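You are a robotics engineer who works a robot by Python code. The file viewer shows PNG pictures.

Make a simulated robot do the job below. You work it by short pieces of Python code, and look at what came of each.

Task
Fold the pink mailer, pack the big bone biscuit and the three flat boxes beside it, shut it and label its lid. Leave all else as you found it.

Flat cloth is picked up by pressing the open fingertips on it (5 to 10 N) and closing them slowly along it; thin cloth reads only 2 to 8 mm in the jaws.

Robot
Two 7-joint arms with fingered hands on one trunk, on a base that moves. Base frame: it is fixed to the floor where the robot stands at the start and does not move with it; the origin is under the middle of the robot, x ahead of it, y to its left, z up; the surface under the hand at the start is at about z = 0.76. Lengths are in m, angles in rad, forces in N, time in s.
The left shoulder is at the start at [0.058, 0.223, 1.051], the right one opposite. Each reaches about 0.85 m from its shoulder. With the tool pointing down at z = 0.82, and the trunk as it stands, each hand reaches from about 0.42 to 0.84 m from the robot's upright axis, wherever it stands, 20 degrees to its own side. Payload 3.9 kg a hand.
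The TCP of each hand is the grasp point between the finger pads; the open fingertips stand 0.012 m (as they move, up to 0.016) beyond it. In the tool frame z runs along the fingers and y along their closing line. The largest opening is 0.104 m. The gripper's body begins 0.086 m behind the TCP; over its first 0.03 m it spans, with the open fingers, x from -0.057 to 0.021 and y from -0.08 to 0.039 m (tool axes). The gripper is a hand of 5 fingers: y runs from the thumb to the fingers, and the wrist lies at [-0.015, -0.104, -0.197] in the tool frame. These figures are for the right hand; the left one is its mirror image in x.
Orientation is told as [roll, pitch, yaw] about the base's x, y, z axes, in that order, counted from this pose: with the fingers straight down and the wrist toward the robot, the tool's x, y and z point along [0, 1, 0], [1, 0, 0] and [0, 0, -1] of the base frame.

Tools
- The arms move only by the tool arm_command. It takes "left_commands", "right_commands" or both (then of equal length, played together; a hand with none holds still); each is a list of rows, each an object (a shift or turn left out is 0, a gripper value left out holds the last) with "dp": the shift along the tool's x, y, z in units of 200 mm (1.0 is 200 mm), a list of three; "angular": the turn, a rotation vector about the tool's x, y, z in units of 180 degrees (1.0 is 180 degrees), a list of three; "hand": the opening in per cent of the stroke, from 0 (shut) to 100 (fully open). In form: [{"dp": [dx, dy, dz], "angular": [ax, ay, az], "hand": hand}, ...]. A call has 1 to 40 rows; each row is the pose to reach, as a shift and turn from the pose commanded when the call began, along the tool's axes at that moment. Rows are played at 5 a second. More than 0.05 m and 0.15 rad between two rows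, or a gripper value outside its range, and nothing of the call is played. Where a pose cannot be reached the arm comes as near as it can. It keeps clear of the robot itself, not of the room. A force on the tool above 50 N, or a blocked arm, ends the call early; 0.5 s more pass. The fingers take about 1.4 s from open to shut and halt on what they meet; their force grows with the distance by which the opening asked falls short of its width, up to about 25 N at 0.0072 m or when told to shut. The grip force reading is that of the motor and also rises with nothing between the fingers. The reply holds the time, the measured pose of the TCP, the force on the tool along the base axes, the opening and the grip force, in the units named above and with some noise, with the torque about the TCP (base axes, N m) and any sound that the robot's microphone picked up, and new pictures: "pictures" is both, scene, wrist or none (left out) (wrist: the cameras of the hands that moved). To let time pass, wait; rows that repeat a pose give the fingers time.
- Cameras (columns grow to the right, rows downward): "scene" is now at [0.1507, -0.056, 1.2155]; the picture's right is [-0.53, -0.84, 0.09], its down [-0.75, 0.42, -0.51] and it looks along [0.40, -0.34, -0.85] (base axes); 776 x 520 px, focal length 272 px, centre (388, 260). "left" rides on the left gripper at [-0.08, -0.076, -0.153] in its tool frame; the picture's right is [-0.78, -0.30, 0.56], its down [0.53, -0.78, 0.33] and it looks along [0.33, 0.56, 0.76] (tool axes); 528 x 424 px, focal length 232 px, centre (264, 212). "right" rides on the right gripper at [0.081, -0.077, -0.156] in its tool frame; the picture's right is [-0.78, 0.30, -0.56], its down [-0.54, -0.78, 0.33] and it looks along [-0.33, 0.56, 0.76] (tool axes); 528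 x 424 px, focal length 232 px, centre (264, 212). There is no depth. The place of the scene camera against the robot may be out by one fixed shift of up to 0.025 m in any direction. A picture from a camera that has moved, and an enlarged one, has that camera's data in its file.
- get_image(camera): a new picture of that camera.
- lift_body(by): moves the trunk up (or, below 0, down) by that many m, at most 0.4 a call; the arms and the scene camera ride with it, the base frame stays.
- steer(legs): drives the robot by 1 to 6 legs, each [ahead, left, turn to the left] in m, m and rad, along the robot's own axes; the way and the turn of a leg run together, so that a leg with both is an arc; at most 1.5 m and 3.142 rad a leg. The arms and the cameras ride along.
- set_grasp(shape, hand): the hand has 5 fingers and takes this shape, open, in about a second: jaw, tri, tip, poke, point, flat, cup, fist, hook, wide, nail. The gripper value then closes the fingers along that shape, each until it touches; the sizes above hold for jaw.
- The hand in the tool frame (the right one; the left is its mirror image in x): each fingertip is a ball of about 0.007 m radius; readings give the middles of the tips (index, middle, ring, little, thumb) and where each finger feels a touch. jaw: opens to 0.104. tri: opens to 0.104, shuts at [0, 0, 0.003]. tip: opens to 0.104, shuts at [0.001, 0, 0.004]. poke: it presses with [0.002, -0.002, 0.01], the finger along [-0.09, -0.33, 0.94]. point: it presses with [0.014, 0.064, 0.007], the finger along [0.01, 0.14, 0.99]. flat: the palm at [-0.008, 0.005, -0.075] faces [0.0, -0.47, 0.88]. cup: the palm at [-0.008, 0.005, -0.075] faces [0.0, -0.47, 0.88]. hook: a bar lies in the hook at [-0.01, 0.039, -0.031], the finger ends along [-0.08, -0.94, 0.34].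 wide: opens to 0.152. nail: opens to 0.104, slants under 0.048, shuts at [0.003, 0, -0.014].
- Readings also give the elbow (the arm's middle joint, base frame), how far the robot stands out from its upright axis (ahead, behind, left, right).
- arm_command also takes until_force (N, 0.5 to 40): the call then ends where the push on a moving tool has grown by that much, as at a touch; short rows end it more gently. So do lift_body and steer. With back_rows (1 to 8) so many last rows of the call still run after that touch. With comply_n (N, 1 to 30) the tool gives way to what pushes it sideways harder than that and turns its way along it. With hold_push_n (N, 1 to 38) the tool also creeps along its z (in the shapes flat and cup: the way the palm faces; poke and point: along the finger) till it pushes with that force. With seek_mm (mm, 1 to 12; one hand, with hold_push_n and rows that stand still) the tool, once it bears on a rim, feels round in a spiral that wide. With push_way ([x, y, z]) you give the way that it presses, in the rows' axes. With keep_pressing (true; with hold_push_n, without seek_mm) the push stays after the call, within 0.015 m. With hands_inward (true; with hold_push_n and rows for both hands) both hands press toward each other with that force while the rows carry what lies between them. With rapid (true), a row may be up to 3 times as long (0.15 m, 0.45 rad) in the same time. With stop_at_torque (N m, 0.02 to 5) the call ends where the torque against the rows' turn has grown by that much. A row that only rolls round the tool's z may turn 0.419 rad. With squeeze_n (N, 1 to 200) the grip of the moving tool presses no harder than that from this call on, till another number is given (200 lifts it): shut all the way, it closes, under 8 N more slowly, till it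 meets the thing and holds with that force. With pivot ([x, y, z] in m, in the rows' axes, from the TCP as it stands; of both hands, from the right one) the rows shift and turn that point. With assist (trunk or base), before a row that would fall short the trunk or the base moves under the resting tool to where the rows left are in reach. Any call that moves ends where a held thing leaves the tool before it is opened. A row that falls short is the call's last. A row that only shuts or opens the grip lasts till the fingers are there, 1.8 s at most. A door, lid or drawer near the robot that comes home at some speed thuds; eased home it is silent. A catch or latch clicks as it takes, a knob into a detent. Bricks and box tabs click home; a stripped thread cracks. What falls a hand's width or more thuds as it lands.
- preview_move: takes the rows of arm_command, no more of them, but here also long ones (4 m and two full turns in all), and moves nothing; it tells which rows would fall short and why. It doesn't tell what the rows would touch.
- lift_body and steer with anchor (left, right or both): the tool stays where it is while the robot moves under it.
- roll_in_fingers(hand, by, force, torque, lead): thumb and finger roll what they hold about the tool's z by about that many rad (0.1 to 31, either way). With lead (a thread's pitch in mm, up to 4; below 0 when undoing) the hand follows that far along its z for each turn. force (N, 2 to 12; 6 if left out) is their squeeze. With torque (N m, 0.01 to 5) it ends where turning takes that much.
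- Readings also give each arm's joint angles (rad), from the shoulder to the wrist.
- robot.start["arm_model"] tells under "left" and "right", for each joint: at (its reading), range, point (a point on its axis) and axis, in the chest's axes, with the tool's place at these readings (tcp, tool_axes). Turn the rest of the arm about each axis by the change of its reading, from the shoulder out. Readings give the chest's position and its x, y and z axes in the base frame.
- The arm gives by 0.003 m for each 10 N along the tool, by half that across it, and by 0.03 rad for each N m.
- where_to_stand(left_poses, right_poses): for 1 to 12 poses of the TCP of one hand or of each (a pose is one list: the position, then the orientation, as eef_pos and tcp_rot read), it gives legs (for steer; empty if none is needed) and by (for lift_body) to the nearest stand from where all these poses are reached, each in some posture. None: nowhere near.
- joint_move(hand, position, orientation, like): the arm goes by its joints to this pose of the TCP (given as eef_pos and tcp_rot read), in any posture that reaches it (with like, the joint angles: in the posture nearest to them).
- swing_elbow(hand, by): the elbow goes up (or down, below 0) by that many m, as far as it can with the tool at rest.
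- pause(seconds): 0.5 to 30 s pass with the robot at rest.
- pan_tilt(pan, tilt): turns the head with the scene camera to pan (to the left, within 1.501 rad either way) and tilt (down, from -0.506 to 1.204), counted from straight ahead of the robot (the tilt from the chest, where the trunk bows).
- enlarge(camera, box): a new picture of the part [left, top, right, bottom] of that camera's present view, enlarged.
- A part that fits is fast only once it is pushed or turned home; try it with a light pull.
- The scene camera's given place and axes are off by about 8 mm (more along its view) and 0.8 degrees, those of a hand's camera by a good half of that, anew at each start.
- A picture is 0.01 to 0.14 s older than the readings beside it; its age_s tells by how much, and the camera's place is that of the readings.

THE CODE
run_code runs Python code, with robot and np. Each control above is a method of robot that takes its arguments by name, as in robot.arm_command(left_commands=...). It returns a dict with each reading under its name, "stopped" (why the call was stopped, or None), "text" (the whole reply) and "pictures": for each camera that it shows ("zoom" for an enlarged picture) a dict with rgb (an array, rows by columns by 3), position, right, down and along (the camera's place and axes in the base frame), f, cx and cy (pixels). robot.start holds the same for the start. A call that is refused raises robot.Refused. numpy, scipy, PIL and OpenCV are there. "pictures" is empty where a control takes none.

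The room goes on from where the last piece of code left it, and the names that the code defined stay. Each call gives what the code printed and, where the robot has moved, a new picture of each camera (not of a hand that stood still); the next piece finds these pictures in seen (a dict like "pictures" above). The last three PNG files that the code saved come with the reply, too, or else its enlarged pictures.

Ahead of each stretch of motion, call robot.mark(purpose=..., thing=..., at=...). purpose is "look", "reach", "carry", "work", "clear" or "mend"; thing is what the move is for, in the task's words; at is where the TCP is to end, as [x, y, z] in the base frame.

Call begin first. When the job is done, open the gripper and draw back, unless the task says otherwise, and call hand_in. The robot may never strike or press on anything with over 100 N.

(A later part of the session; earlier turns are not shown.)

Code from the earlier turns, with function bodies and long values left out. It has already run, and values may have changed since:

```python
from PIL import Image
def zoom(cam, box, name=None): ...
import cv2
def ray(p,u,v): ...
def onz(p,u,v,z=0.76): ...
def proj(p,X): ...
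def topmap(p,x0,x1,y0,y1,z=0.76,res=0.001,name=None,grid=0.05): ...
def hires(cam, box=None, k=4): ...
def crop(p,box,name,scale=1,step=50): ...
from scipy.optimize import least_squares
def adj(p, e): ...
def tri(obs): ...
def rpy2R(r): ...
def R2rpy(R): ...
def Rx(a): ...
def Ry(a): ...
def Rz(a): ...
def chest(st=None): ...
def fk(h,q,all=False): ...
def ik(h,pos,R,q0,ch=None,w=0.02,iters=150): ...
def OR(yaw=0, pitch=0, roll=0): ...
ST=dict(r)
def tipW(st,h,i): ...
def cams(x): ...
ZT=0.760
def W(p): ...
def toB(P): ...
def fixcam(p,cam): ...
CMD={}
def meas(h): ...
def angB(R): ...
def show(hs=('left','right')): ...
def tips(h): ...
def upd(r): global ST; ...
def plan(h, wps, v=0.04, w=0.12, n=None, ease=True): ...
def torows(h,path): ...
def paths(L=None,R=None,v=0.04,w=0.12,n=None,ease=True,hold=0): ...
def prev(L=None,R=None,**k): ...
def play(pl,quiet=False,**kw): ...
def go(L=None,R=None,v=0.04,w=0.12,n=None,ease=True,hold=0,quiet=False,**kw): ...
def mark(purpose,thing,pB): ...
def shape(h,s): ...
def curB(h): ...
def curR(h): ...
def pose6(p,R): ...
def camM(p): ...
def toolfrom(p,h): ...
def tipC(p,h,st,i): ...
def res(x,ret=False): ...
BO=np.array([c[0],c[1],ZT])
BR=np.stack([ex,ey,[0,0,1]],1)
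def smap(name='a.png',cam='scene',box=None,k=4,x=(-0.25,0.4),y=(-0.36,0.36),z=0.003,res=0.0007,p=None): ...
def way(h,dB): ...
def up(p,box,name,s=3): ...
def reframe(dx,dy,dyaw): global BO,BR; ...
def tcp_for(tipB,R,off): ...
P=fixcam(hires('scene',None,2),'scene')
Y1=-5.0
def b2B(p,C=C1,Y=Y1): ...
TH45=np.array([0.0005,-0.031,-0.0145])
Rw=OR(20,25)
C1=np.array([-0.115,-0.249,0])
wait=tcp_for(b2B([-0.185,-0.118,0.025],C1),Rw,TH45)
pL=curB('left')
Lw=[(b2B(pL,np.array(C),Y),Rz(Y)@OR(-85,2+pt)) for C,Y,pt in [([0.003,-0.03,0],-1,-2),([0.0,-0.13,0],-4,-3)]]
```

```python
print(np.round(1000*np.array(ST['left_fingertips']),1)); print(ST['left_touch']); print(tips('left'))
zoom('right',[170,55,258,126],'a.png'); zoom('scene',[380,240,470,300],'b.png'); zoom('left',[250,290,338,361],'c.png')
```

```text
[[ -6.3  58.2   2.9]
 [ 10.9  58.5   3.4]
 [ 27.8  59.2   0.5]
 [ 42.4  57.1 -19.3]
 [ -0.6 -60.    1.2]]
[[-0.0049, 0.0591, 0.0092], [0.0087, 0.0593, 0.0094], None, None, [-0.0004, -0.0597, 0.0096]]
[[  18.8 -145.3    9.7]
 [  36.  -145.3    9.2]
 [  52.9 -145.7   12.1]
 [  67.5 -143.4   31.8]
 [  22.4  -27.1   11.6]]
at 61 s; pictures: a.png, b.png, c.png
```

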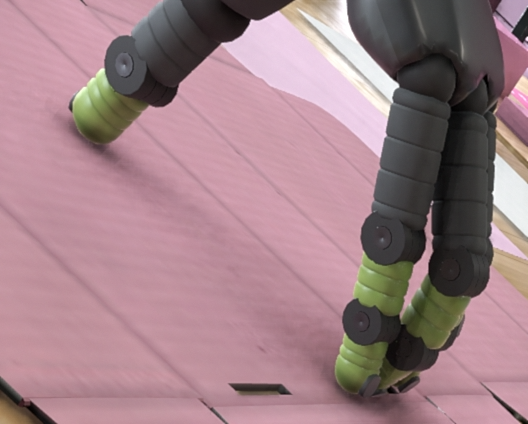

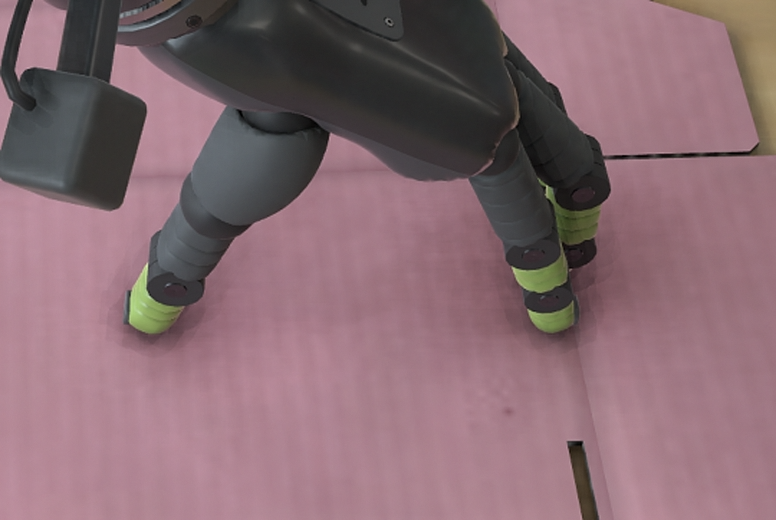

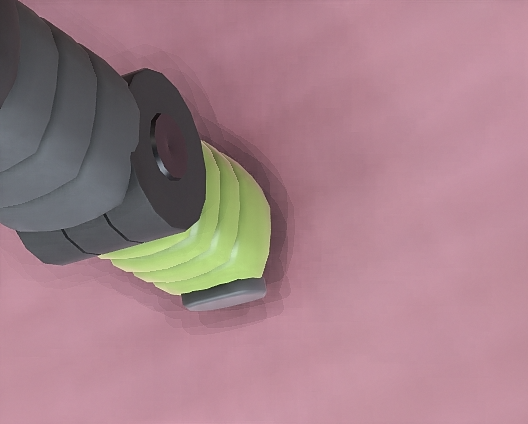

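```python
CMD['left']=meas('left')
mark('mend','pink mailer, new hold with the pads',[-0.005,-0.031,0.0])
go(L=[([0.02,-0.08,0.03],None),([-0.005,-0.031,0.028],OR(-65,0))],quiet=True)
shape('left','wide')
t=tips('left'); print(t)
go(L=[([-0.005,-0.031,curB('left')[2]-(t[:,2].min()-13)/1000],None)],n=4,quiet=True)
go(L=[(None,None)],n=6,hold_push_n=7,keep_pressing=True,push_way=[0,0,1])
print(np.round(1000*np.array(ST['left_fingertips']),1)); print(tips('left'))
zoom('right',[150,30,282,136],'a.png')
```

```text
left wide None [[-6.0, 82.0, -14.0], [11.0, 82.0, -14.0], [28.0, 81.0, -15.0], [46.0, 75.0, -36.0], [-0.0, -83.0, -14.0]] 0.1517
[[  24.  -109.2   34.7]
 [  39.2 -101.6   34.2]
 [  54.3  -93.8   35.7]
 [  68.3  -81.5   56.6]
 [ -39.8   43.1   37.7]]
t 66.8 stopped: None
left B [ -6.2 -29.8  -3.9] ypr [-65.2  -0.    0.3] err [0. 0. 0.] F [-0.7  2.2  6.6] gap 0.1519 ff 0.0 q [ 0.9   0.26 -1.05  1.36  0.99 -1.03 -0.28] elb [-0.24  0.3   0.18]
  > left_mean force: [0.05, 1.25, 3.46]
  > left_still pressing with: 7
  > left_touch: [-, [0.0093, 0.0878, -0.0067], -, -, -]
  > right_mean force: [0.14, -0.14, -0.25]
  > left joints allow a turn about the tool's z of: [1.047, -2.094]
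[[ -6.4  82.3 -14.1]
 [ 10.9  84.  -14. ]
 [ 26.9  84.3 -17.1]
 [ 46.   77.1 -37.5]
 [  0.3 -82.6 -15.2]]
[[  22.5 -107.2   10.2]
 [  38.9 -101.4   10.2]
 [  53.6  -95.    13.3]
 [  67.8  -80.5   33.8]
 [ -40.7   45.3   11.3]]
at 67 s; pictures: scene, left, a.png
```

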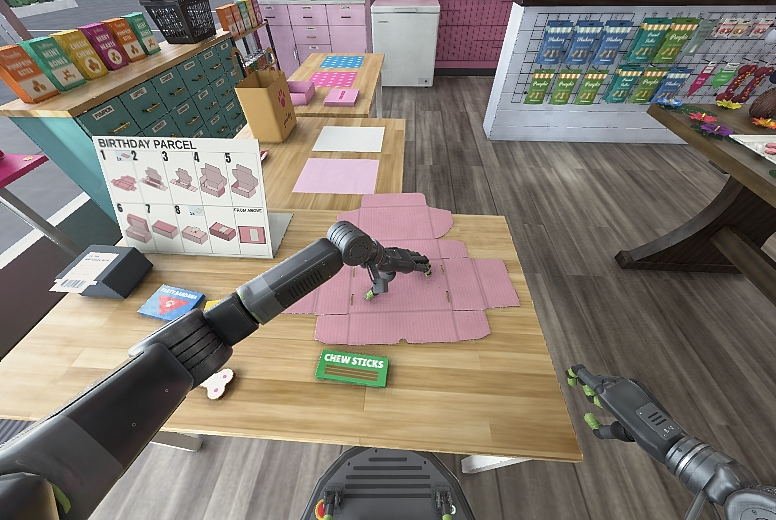

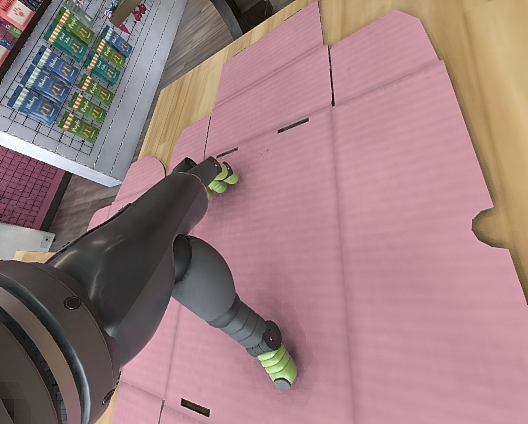

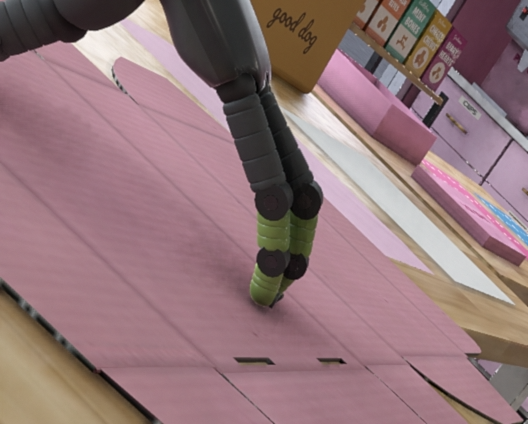

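```python
CMD['left']=meas('left'); pL=curB('left')
def loadL():
    m=curR('left').T@(np.array(ST['left_moment'])@BR); f=curR('left').T@(np.array(ST['left_contact_force'])@BR); print('tool F',np.round(f,1),'M',np.round(m,2))
loadL()
C0=np.array([0.0,-0.031,0]); rel=pL-C0
def dragpose(C,Y,pt): return (np.array(C)+Rz(Y)@rel,Rz(Y)@OR(-65,pt))
mark('carry','pink mailer, slide to the table edge',dragpose(C1,-5.5,1.3)[0])
pl=paths(L=[dragpose(C0,0,1.3)],n=2,ease=False)
cm=CMD['left']; CMD['left']=pl['left'][-1][:2]
pl2=paths(L=[dragpose([0.002,-0.095,0],-2.5,1.3)],v=0.012); CMD['left']=cm
play({'left':pl['left']+pl2['left']},hold_push_n=8,keep_pressing=True,push_way=[0,0,1]); loadL()
smap(box=[240,170,640,430],y=(-0.5,0.3),res=0.0008);
```

```text
tool F [ 0.3 -2.3 -6.6] M [-0.54  0.06 -0.02]
t 69.6 stopped: None
left B [ -4.1 -93.6  -5.1] ypr [-67.    0.6  -0.1] err [0. 0. 0.] F [0.4 2.5 5.5] gap 0.1514 ff 0.1 q [ 0.94  0.09 -1.07  1.19  0.97 -1.   -0.3 ] elb [-0.23  0.24  0.19]
  > left_still pressing with: 8
  > left_touch: [-, [0.009, 0.084, -0.0068], -, -, [0.0006, -0.0836, -0.0089]]
  > left joints allow a turn about the tool's z of: [0.873, -1.571]
tool F [ 1.3 -2.  -5.5] M [-0.16  0.04 -0.14]
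at 70 s; pictures: scene, left, a.png
```

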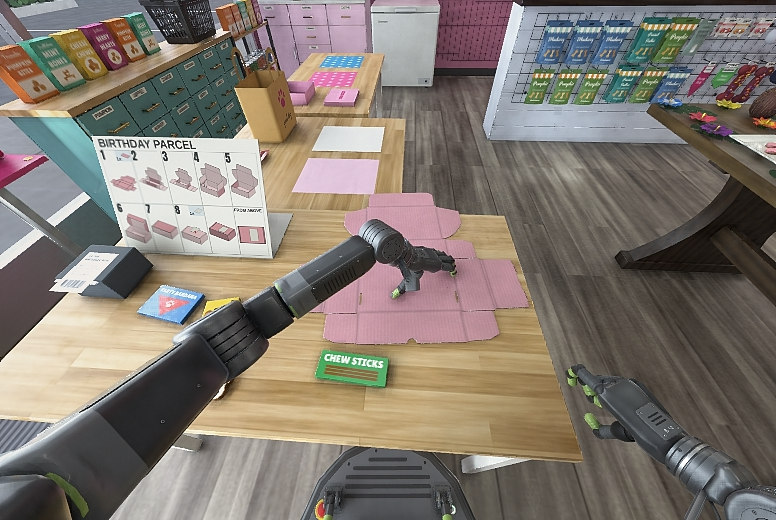

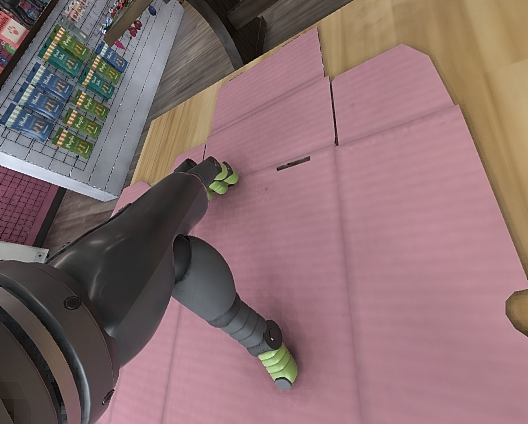

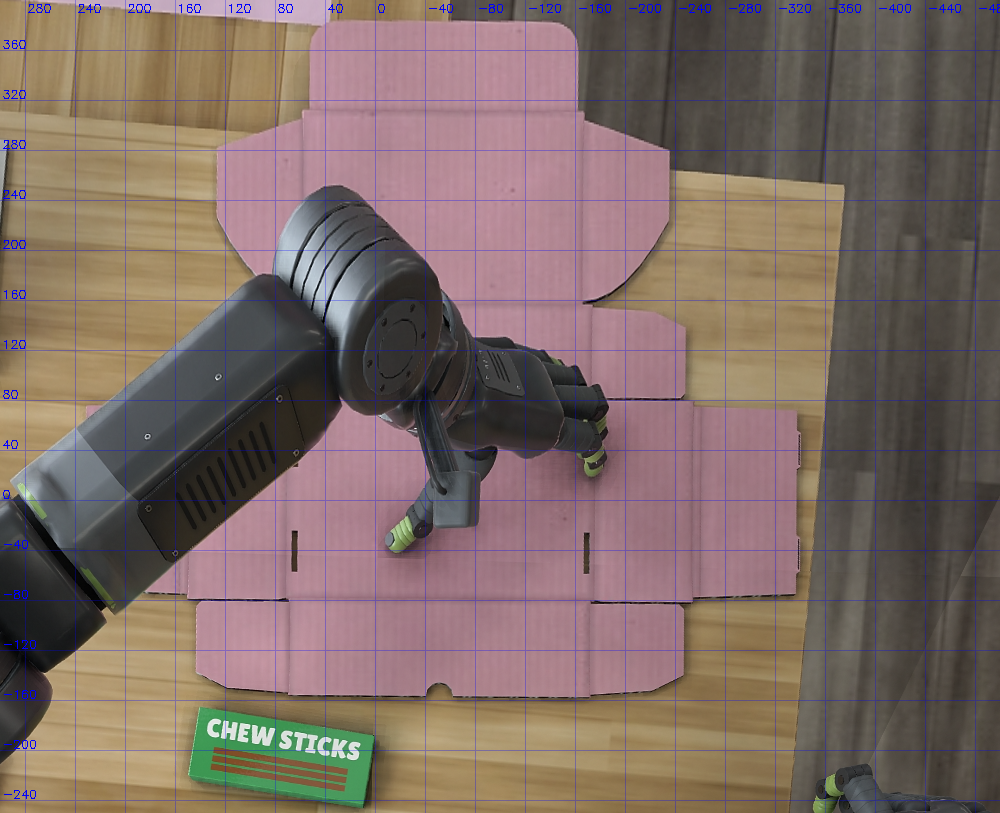

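```python
CMD['left']=meas('left')
offL=np.array(ST['left_fingertips'][4]); tL=curB('left')+curR('left')@offL; print(tL)
def thumbpose(d,yaw,pt): R=OR(yaw,pt); return (tcp_for(tL+np.array(d),R,offL),R)
pl=paths(L=[thumbpose([0,0,0],-67,4)],n=2,ease=False)
cm=CMD['left']; CMD['left']=pl['left'][-1][:2]
pl2=paths(L=[thumbpose([0.002,-0.07,0],-70,6)],v=0.014); CMD['left']=cm
play({'left':pl['left']+pl2['left']},hold_push_n=6,keep_pressing=True,push_way=[0,0,1]); loadL(); print(tips('left')[4])
smap(box=[240,170,640,430],y=(-0.5,0.3),res=0.0008);
```

```text
[-0.0362 -0.0173  0.0092]
t 71.9 stopped: None
left B [  -5.8 -165.7   -0.2] ypr [-70.8   4.8  -0.5] err [0. 0. 0.] F [0.9 2.5 4.4] gap 0.1519 ff 0.1 q [ 0.96 -0.08 -1.07  1.02  1.   -0.92 -0.4 ] elb [-0.22  0.19  0.19]
  > left_still pressing with: 6
  > left_touch: [-, -, -, -, [0.0004, -0.0856, -0.0104]]
  > left joints allow a turn about the tool's z of: [0.524, -1.222]
tool F [ 1.7 -1.7 -4.6] M [ 0.4  -0.02  0.04]
[-32.8 -85.3   8.3]
at 72 s; pictures: scene, left, a.png
```

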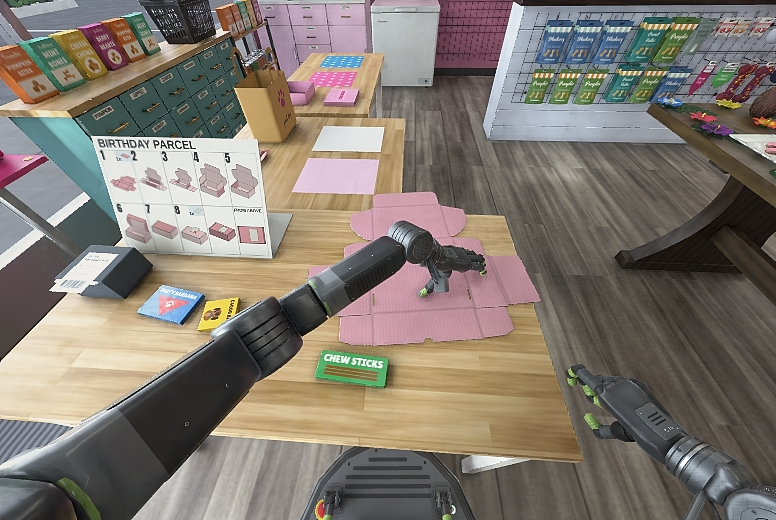

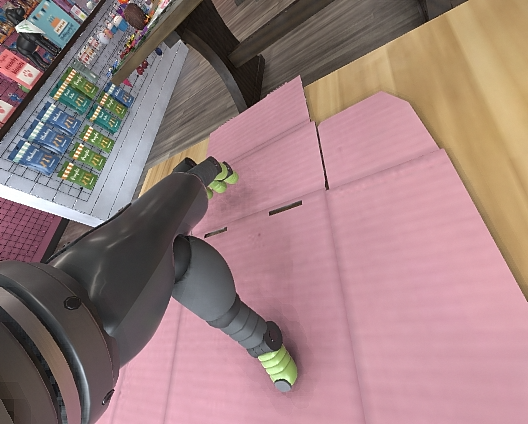

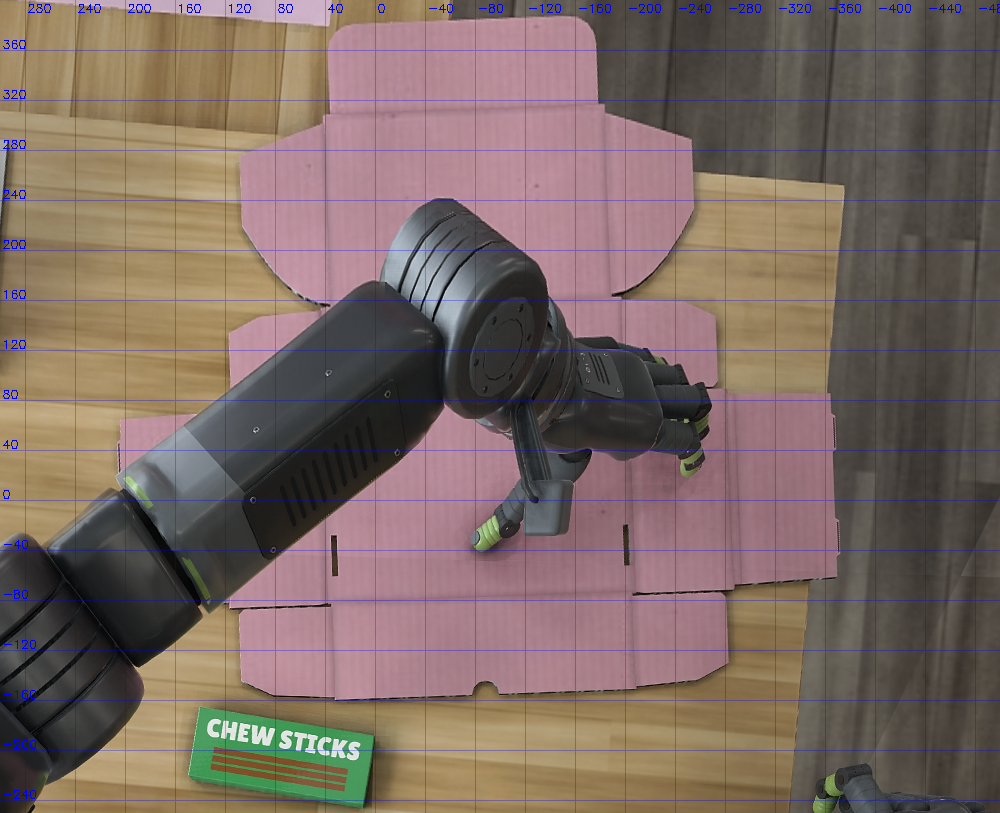

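```python
Cn=np.array([0.0016,-0.0824,0]); Yn=2.15
THW=np.array([0.0,-0.0826,-0.0143])
def pushpose(C,Y,gap,z):
    R=Rz(Y)@OR(-31,0.2); return (tcp_for(b2B([-0.012,0.290+gap,z],np.array(C),Y),R,THW),R)
CMD['left']=meas('left')
a=pushpose(Cn,Yn,0.010,0.011); b=pushpose(Cn,Yn,0.012,0.035)
mark('mend','pink mailer, push by its edge',a[0])
prev(L=[(curB('left')+[0,0.02,0.025],None),b,a,pushpose([0,-0.252,0],0,0,0.008)])
go(L=[(curB('left')+[0,0.02,0.025],None),b,a],quiet=True)
go(L=[(None,None)],n=4,hold_push_n=3,keep_pressing=True,push_way=[0,0,1]); loadL(); print(tips('left'))
smap(box=[200,170,600,430],y=(-0.45,0.35),res=0.0008);
```

```text
rows [18] every row is in reach
left fingertips at the last pose, as now bent (base frame): [[0.52, -0.547, 0.766], [0.533, -0.536, 0.766], [0.546, -0.527, 0.769], [0.556, -0.509, 0.79], [0.417, -0.416, 0.765]]
t 76.0 stopped: None
left B [ 47.1 176.3  -7.7] ypr [-28.4   0.8  -0.2] err [0. 0. 0.] F [-0.5 -0.6  2.6] gap 0.1519 ff 0.0 q [ 0.77  0.62 -0.87  1.5   0.8  -0.96  0.17] elb [-0.29  0.41  0.19]
  > left_mean force: [0.05, -0.57, 2.5]
  > left_still pressing with: 3
  > left_touch: [-, [0.0124, 0.0869, -0.0068], -, -, [0.0001, -0.0848, -0.0091]]
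  > right_mean force: [-0.17, -0.08, -0.14]
  > left joints allow a turn about the tool's z of: [1.571, -2.618]
tool F [-0.8 -0.1 -2.6] M [ 0.2   0.05 -0.03]
[[116.3 131.7   7.6]
 [125.1 146.8   7.7]
 [133.8 160.   10.5]
 [136.4 180.4  30.7]
 [-26.5 216.4   6.2]]
at 76 s; pictures: scene, left, a.png
```

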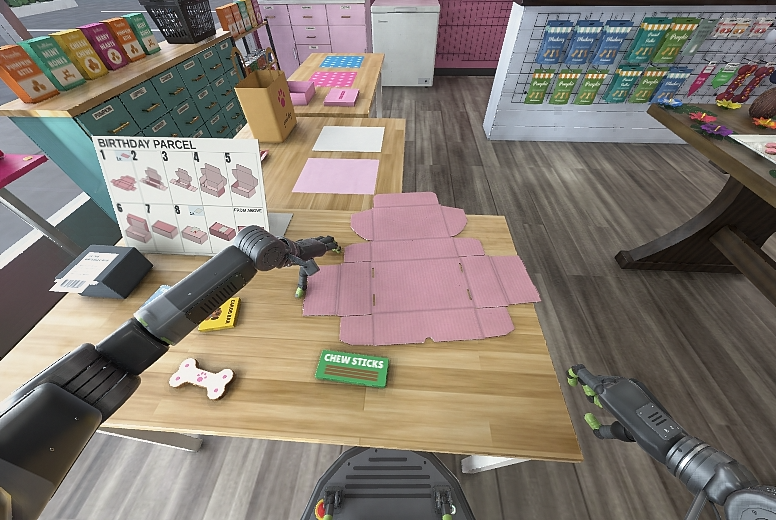

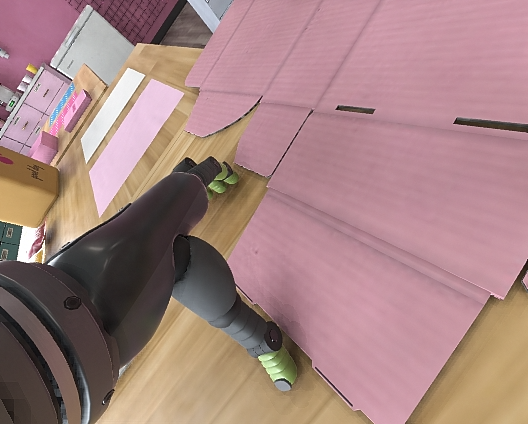

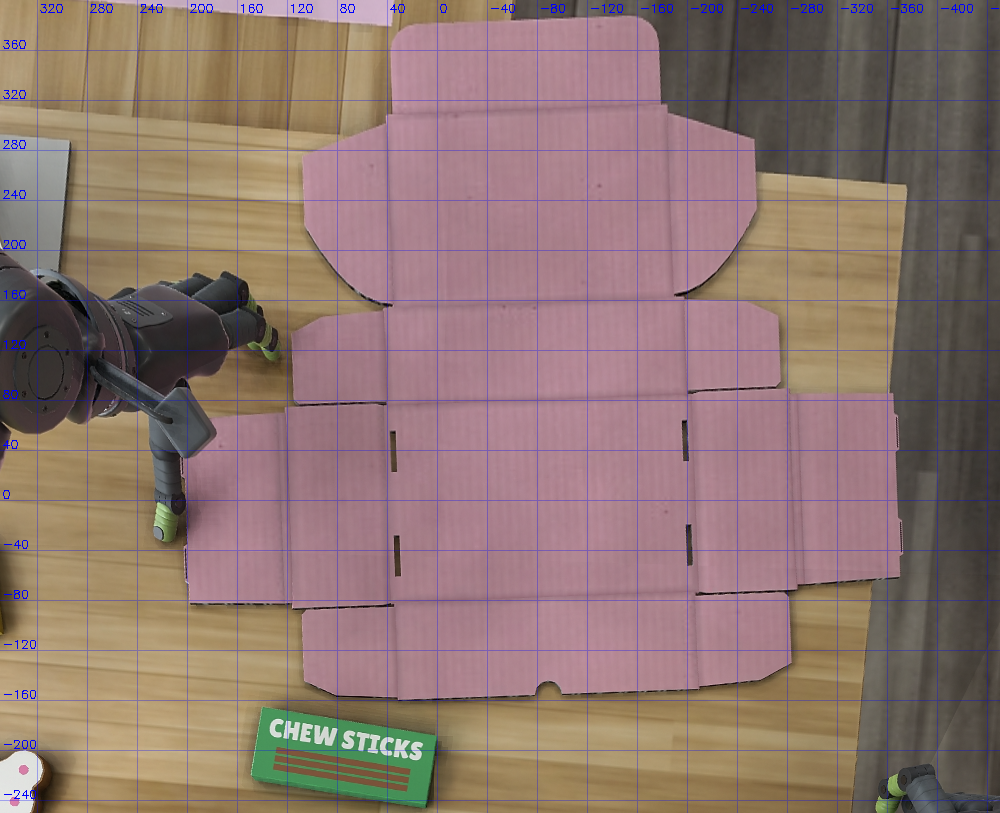

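```python
CMD['left']=meas('left'); z0=curB('left')[2]
def pp(C,Y):
    p,R=pushpose(C,Y,0,0.008); p[2]=z0; return p,R
mark('carry','pink mailer, push to the table edge',pp([0,-0.252,0],-1)[0])
go(L=[pp([0.002,-0.09,0],2),pp([0.003,-0.17,0],0.5),pp([0.0,-0.252,0],-1)],v=0.016,hold_push_n=3,push_way=[0,0,1]); loadL(); print(tips('left'))
P=smap(box=[280,170,680,430],y=(-0.6,0.2),res=0.0008);
```

```text
t 79.4 stopped: None
left B [63.  -3.9 -6.6] ypr [-31.8   1.    0. ] err [0. 0. 0.] F [0.1 1.4 3.3] gap 0.1518 ff 0.1 q [ 0.88  0.19 -0.97  1.26  0.56 -1.02  0.3 ] elb [-0.24  0.28  0.18]
  > left_touch: [[-0.0092, 0.0836, -0.0091], [0.0102, 0.0864, -0.0055], -, -, [-0.0018, -0.0831, -0.0099]]
  > left joints allow a turn about the tool's z of: [1.222, -1.571]
tool F [ 1.2 -0.6 -3.3] M [-0.14  0.   -0.11]
[[129.3 -52.6   8.9]
 [139.3 -38.    8.6]
 [148.5 -25.3  11.9]
 [152.2  -5.1  32.2]
 [ -9.   40.3   8.7]]
at 79 s; pictures: scene, left, a.png
```

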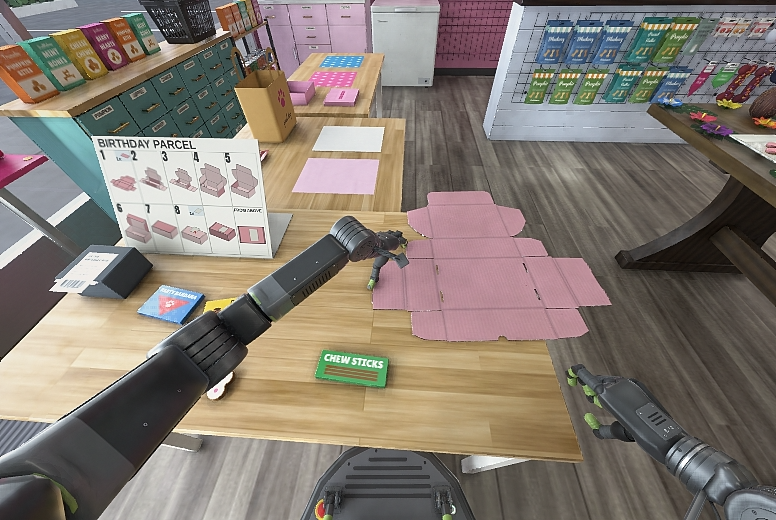

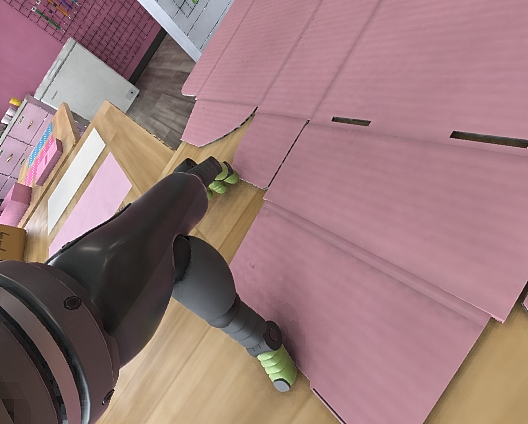

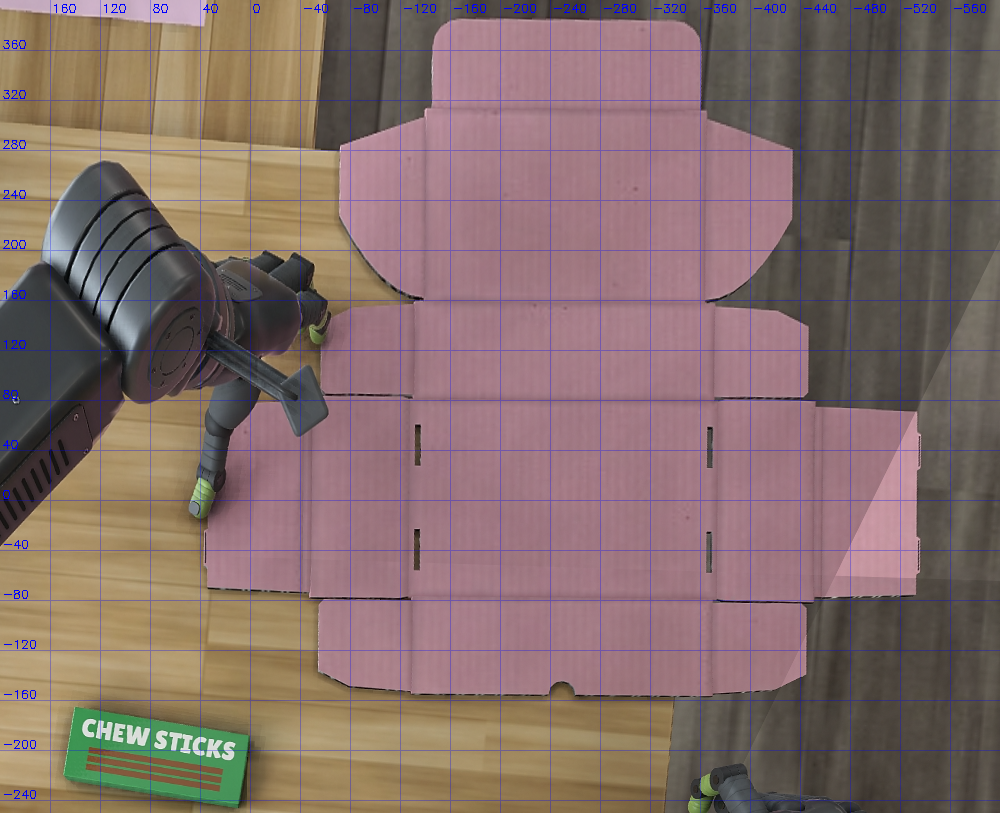

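```python
BO0,BR0=BO.copy(),BR.copy()
reframe(0.0014,-0.2504,-0.45)
CMD['left']=meas('left')
Rw=OR(20,28); TH45=np.array([0.0015,-0.0315,-0.0144])
def thR(p,R=None): R=Rw if R is None else R; return (tcp_for(p,R,TH45),R)
mark('reach','pink mailer base, hold down',[0.005,-0.015,0.013])
Lw=[(curB('left')+[0,0,0.03],None),([0.02,0.1,0.06],OR(-48,8)),([0.005,-0.015,0.035],OR(-55,12))]
Rw_=[thR([-0.20,-0.114,0.0]),thR([-0.172,-0.113,-0.013])]
prev(L=Lw,R=Rw_)
go(L=Lw,R=Rw_)
shape('left','poke')
go(L=[([0.005,-0.015,0.015],None)],quiet=True)
go(L=[(None,None)],n=5,hold_push_n=7,keep_pressing=True,push_way=way('left',[0,0,-1]))
print(tips('left')[0],tips('right')[[0,4]])
```

```text
frame [ 0.3381 -0.6947  0.76  ] -19.404553250175727
rows [10, 10] every row is in reach
left fingertips at the last pose, as now bent (base frame): [[0.353, -0.788, 0.824], [0.369, -0.784, 0.823], [0.385, -0.78, 0.827], [0.4, -0.764, 0.846], [0.315, -0.629, 0.792]]
right fingertips at the last pose, as now bent (base frame): [[0.193, -0.744, 0.774], [0.148, -0.754, 0.787], [0.141, -0.771, 0.793], [0.137, -0.782, 0.798], [0.139, -0.744, 0.745]]
t 82.6 stopped: None
left B [  4.8 -17.   32.6] ypr [-55.1  11.6  -0.3] err [-0.2 -2.  -2.4] F [ 0.4  0.3 -0.1] gap 0.1517 ff 0.0 q [ 1.18 -0.28 -1.46  0.82  0.9  -0.6   0.26] elb [-0.21  0.37  0.25]
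right B [-138.6 -102.9  -13.6] ypr [20.  27.7  0.4] err [ 0.4 -0.3 -2.7] F [-0.3  0.8  0. ] gap 0.0468 ff 0.2 q [ 0.18  1.46 -1.06  1.92 -1.46 -0.42  2.64] elb [-0.48 -0.29  0.34]
  > left joints allow a turn about the tool's z of: [0.0, -0.524]
  > right joints allow a turn about the tool's z of: [2.967, -0.175]
left poke None [[-2.0, 4.0, 4.0], [8.0, -2.0, -43.0], [24.0, -7.0, -50.0], [39.0, -9.0, -56.0], [-9.0, -0.0, -40.0]] 0.0001
t 86.2 stopped: None
left B [  5.  -17.6  13.1] ypr [-55.2  11.9  -0.3] err [0. 0. 0.] F [0.5 2.5 5.6] gap 0.0001 ff 0.0 q [ 1.14 -0.3  -1.47  0.75  0.91 -0.55  0.22] elb [-0.22  0.36  0.25]
  > left_mean force: [0.83, 1.08, 5.91]
  > left_still pressing with: 7
  > left_touch: [[-0.0045, 0.0032, 0.0111], -, -, -, -]
  > right_mean force: [-0.16, -0.03, 0.01]
  > left joints allow a turn about the tool's z of: [0.0, -0.349]
[  3.4 -18.3  10.4] [[-120.   -94.6   13.2]
 [-171.9 -113.   -15.1]]
at 86 s; pictures: scene, right, left
```

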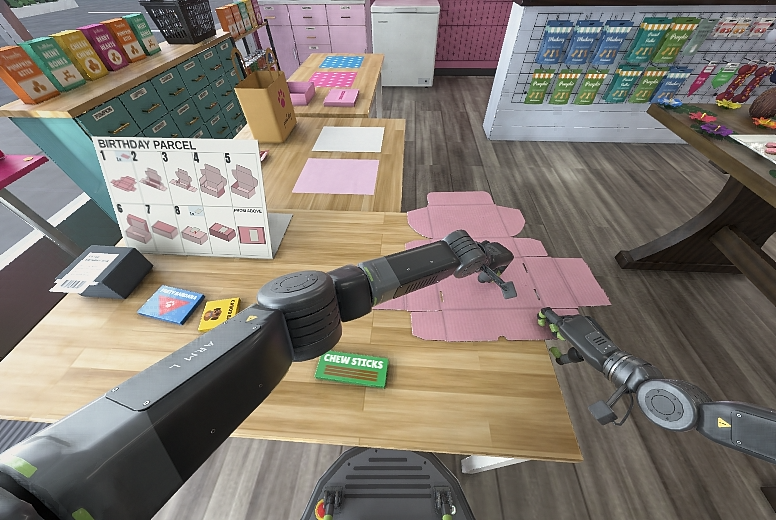

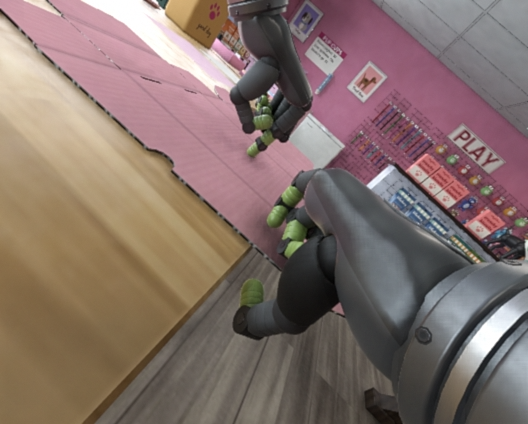

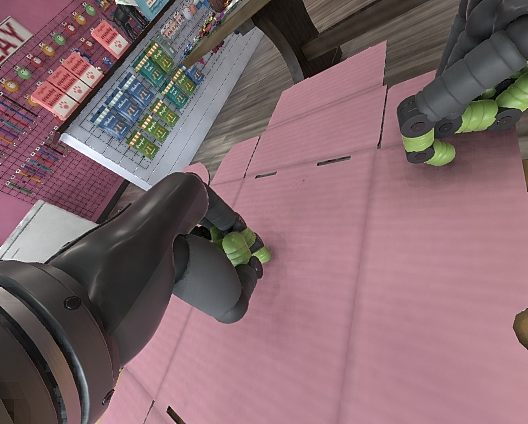

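```python
def arcF(th,a=0.064,n=0.0097,y=-0.111):
    t=np.radians(th); return np.array([-0.080-a*np.cos(t)-n*np.sin(t),y,0.0015+a*np.sin(t)-n*np.cos(t)])
mark('work','pink mailer front wall',thR(arcF(110))[0])
wp=[thR([-0.158,-0.112,-0.012]),thR(arcF(0))]+[thR(arcF(t,a=0.064-0.004*t/110)) for t in (12,25,40,55,70,85,98,110)]
prev(R=wp,v=0.014)
go(R=wp,v=0.014,hold=2)
print(tips('right')[[0,4]], ST['left_contact_force'])
zoom('scene',[400,200,640,360],'a.png')
```

```text
rows [14] every row is in reach
right fingertips at the last pose, as now bent (base frame): [[0.292, -0.777, 0.848], [0.246, -0.787, 0.861], [0.24, -0.803, 0.866], [0.236, -0.814, 0.872], [0.237, -0.777, 0.819]]
t 89.6 stopped: None
right B [ -38.2 -100.9   60.1] ypr [20.  28.   0.3] err [-2.6 -0.3 -3.2] F [-2.  -0.8 -2.4] gap 0.0462 ff 0.1 q [ 0.64  1.4  -1.14  1.85 -0.61 -0.12  1.92] elb [-0.45 -0.28  0.33]
  > left_mean force: [2.81, -0.91, 6.7]
  > left_still pressing with: 7
  > left_touch: [[-0.0043, 0.0074, 0.0121], -, -, -, -]
  > right_mean force: [-3.37, -0.47, -2.66]
  > right_touch: [-, -, -, -, [-0.0015, -0.0252, -0.0135]]
  > right joints allow a turn about the tool's z of: [2.793, -4.887]
[[ -19.3  -93.1   86.6]
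 [ -71.3 -111.2   59.5]] [2.7, -1.8, 6.0]
at 90 s; pictures: scene, right, left, a.png
```

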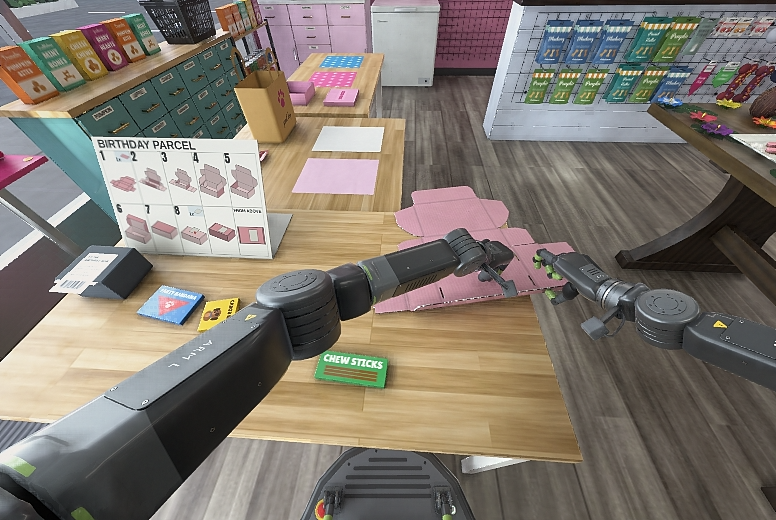

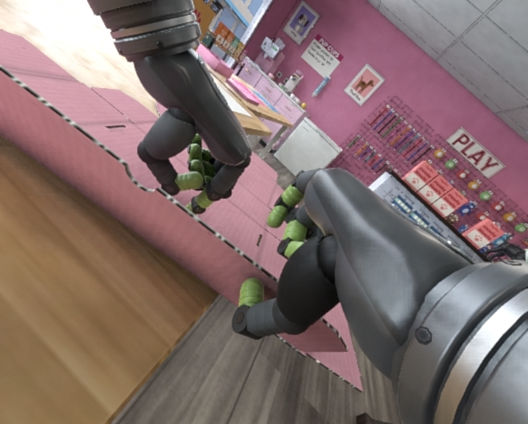

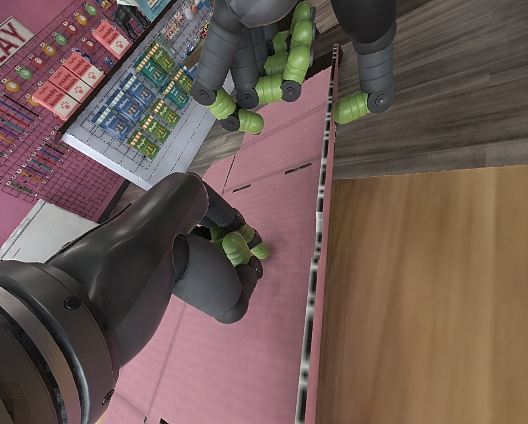

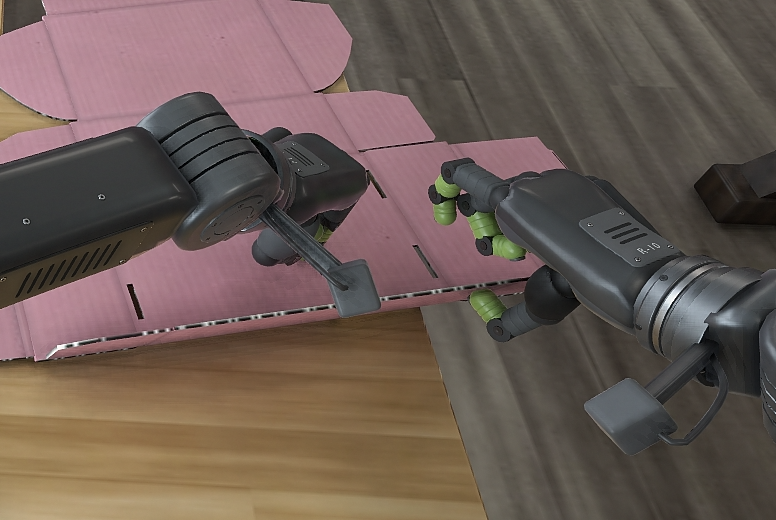

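```python
def Tm(R=np.eye(3),t=(0,0,0)):
    T=np.eye(4); T[:3,:3]=R; T[:3,3]=t; return T
def hinge(org,yaw,ang):
    # child frame: x outward from the crease, y along it, z = inner face normal
    return Tm(Rz(yaw),org)@Tm(Ry(-ang))
DEF=dict(x=0,y=0,z=2.3,yaw=0,pitch=0,roll=0,F=0,B=0,eFR=0,eFL=0,eBR=0,eBL=0,R=0,L=0,sR=0,sL=0,iR=0,iL=0,lid=0,dR=0,dL=0,tuck=0)
def panels(s):
    s={**DEF,**s}; T0=Tm(Rz(s['yaw'])@Ry(s['pitch'])@Rx(s['roll']),(s['x'],s['y'],s['z'])); P={'base':T0}
    P['F']=T0@hinge((-80.3,0,0),180,s['F']); P['B']=T0@hinge((80.3,0,0),0,s['B'])
    P['eFR']=P['F']@hinge((0,120.5,0),90,s['eFR']); P['eFL']=P['F']@hinge((0,-120.5,0),-90,s['eFL'])
    P['eBR']=P['B']@hinge((0,-120.5,0),-90,s['eBR']); P['eBL']=P['B']@hinge((0,120.5,0),90,s['eBL'])
    for k,sg in(('R',-1),('L',1)):
        P[k]=T0@hinge((0,sg*122.5,0),90*sg,s[k]); P['s'+k]=P[k]@hinge((78.8,0,0),0,s['s'+k]); P['i'+k]=P['s'+k]@hinge((7,0,0),0,s['i'+k])
    P['lid']=P['B']@hinge((78.2,0,0),0,s['lid']); P['tuck']=P['lid']@hinge((151,0,0),0,s['tuck'])
    P['dR']=P['lid']@hinge((0,-111.8,0),-90,s['dR']); P['dL']=P['lid']@hinge((0,111.8,0),90,s['dL'])
    return P
rect=lambda l,w:[(0,-w),(l,-w),(l,w),(0,w)]
ear=lambda sg:[(0,3*sg),(69,3*sg),(74,8*sg),(74,58.2*sg),(49.5,70.8*sg),(0,73.5*sg)]
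dust=lambda sg:[(0,1*sg),(15,4*sg),(31,14*sg),(50,36*sg),(69,65.5*sg),(69,119*sg),(0,146*sg)]
POLY={'base':[(-80.3,-120.5),(80.3,-120.5),(80.3,120.5),(-80.3,120.5)],'F':[(0,-120.5),(76.2,-120.5),(76.2,-11),(68,-8),(65,0),(68,8),(76.2,11),(76.2,120.5),(0,120.5)],'B':rect(78.2,120.5),
 'eFR':ear(-1),'eFL':ear(1),'eBR':ear(1),'eBL':ear(-1),'R':rect(78.8,79.8),'L':rect(78.8,79.8),'sR':rect(7,75),'sL':rect(7,75),'iR':rect(75.2,73.2),'iL':rect(75.2,73.2),
 'lid':rect(151,111.8),'tuck':[(0,-107),(55,-107),(68,-101),(74,-88),(74,88),(68,101),(55,107),(0,107)],'dR':dust(1),'dL':dust(-1)}
def mp(P,k,u,v,w=0): return (P[k]@np.array([u,v,w,1.0]))[:3]/1000
SLOTS=[[(x0,y),(x1,y)] for y in(-116.6,116.6) for x0,x1 in((-57.6,-25.8),(25.8,57.6))]
def overlay(p,s,name,box=None,scale=1,draw=True):
    P=panels(s); im=np.ascontiguousarray(p['rgb']).copy()
    def pl(k,poly,closed,col):
        X=np.array([W(mp(P,k,u,v)) for u,v in poly])
        if ((X-p['position'])@p['along']).min()<0.01: return
        cv2.polylines(im,[np.round((proj(p,X)-0.5)*8).astype(np.int32)],closed,col,1,cv2.LINE_AA,3)
    if draw:
        for k in POLY: pl(k,POLY[k],True,(0,255,255))
        for sl in SLOTS: pl('base',sl,False,(255,255,0))
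    if box: im=im[box[1]:box[3],box[0]:box[2]]
    if scale!=1: im=cv2.resize(im,None,fx=scale,fy=scale,interpolation=cv2.INTER_CUBIC)
    Image.fromarray(im).save(name)
def fit(s,free,obs,prior={}):
    s={**DEF,**s}
    def f(x):
        t={**s,**dict(zip(free,x))}; P=panels(t); r=[]
        for p,lst in obs:
            for (k,u,v,*w),uv in lst: r+=list((proj(p,W(mp(P,k,u,v,*w)))-np.array(uv))*1000/p['f'])
        for k,(m,sg) in prior.items(): r.append((t[k]-m)/sg)
        return r
    o=least_squares(f,[s[k] for k in free],loss='soft_l1',f_scale=3)
    t={**s,**dict(zip(free,o.x))}; print({k:round(t[k],1) for k in free},'res',np.round(o.fun,0).astype(int).tolist()); return t
def snap(cam,box=None,k=2):
    if box is None: return fixcam(hires(cam,None,k),cam)
    return fixcam(robot.enlarge(camera=cam,box=box)['pictures']['zoom'],cam)
PS=snap('scene',[360,170,630,351]); PLc=snap('left'); PRc=snap('right')
S=dict(yaw=8,F=80)
overlay(PS,S,'a.png'); overlay(PLc,S,'b.png'); overlay(PRc,S,'c.png')
```

```text
at 90 s; pictures: a.png, b.png, c.png
```

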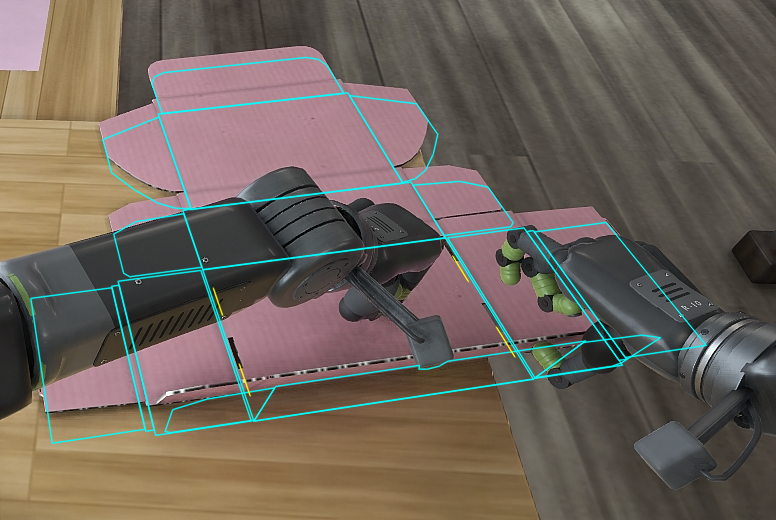

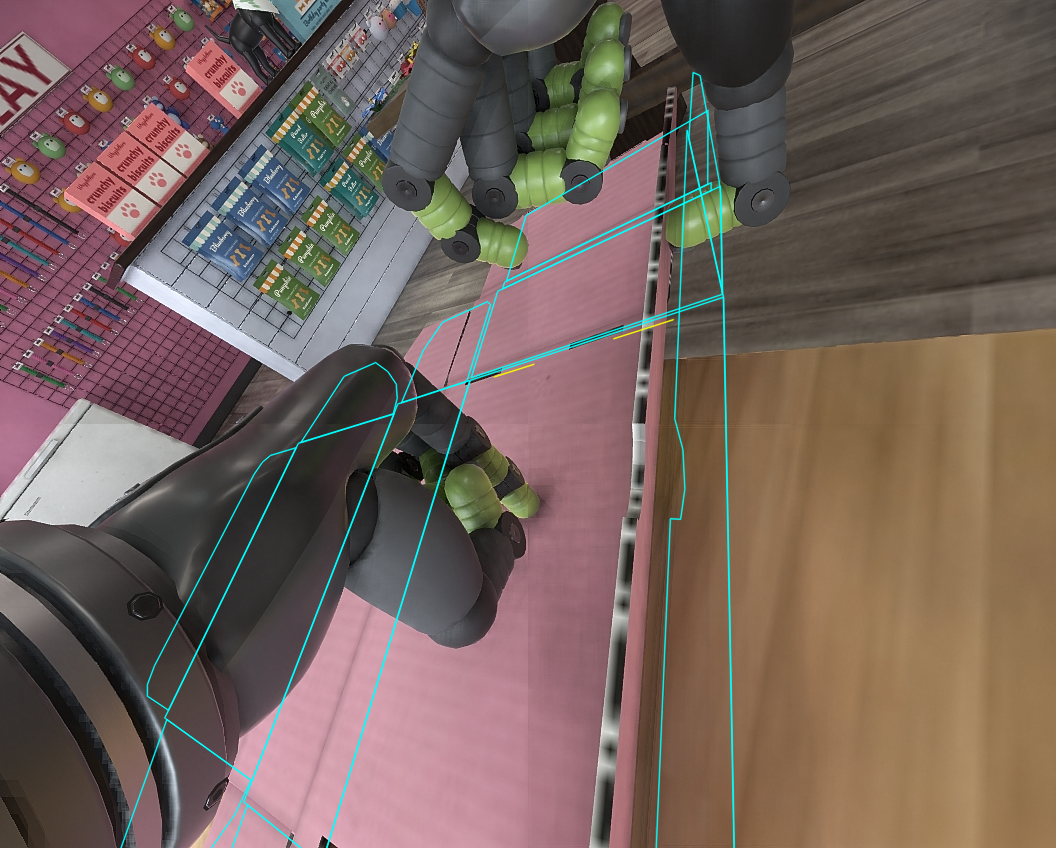

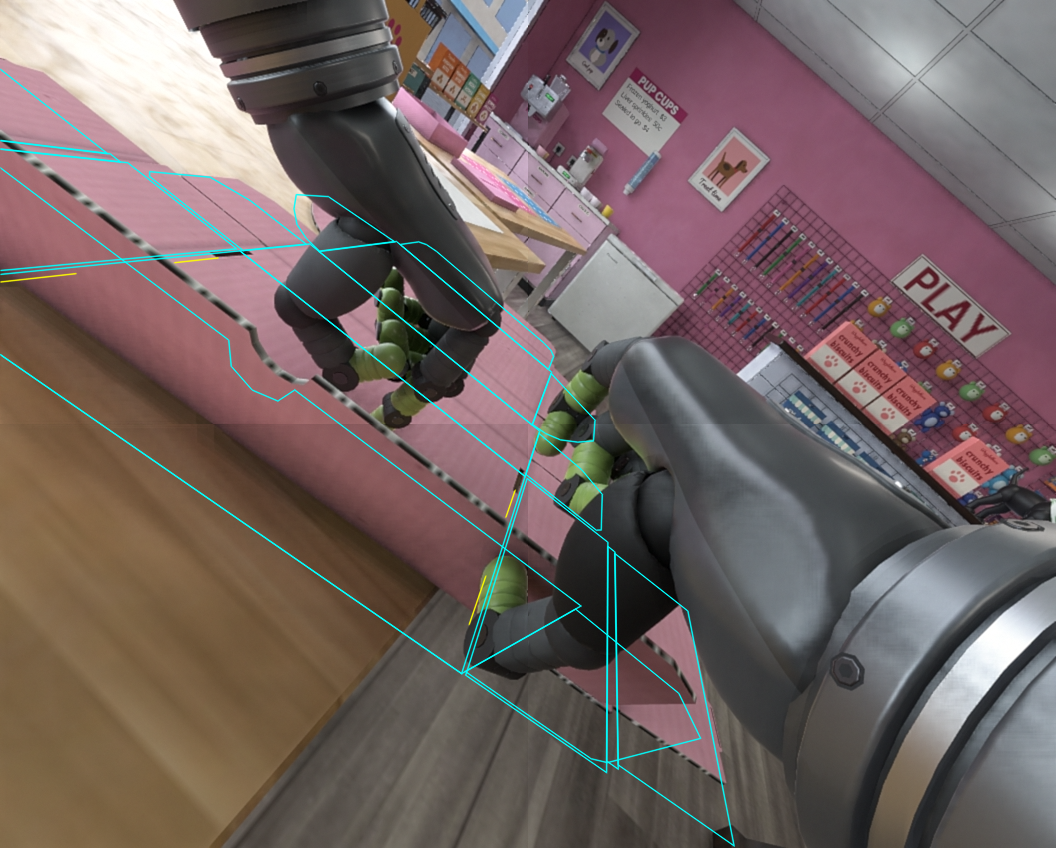

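```python
obs=[(PS,[(('iL',75.2,73.2),(48,411)),(('iR',75.2,73.2),(594,207)),(('dL',69,-119),(100,123)),(('dR',69,119),(409,91)),(('base',-25.8,116.6),(233,338)),(('base',-57.6,116.6),(238,364)),(('base',-25.8,-116.6),(484,302)),(('base',-57.6,-116.6),(502,328))]),
(PRc,[(('F',76.2,-11),(255,326)),(('F',76.2,11),(316,377)),(('iR',75.2,-73.2),(722,778))]),
(PLc,[(('F',76.2,11),(633,425)),(('F',76.2,-11),(622,518)),(('base',-25.8,-116.6),(570,347)),(('base',-57.6,-116.6),(622,330)),(('base',57.6,-116.6),(466,382)),(('base',25.8,-116.6),(502,371))])]
S=fit(S,['x','y','z','yaw','pitch','roll','F'],obs)
overlay(PS,S,'a.png'); overlay(PRc,S,'b.png')
print(tips('left')[0])
```

```text
{'x': np.float64(24.5), 'y': np.float64(3.7), 'z': np.float64(6.8), 'yaw': np.float64(7.8), 'pitch': np.float64(0.9), 'roll': np.float64(0.6), 'F': np.float64(67.0)} res [-1, -2, -2, -2, -1, 0, -1, 1, -2, -3, 5, 3, 0, 1, 0, 4, -2, 7, -2, 0, 10, 23, -3, -4, -1, 0, 0, 2, 1, 0, -4, 4, -5, 1]
[  6.9 -23.1  13.8]
at 90 s; pictures: a.png, b.png
```

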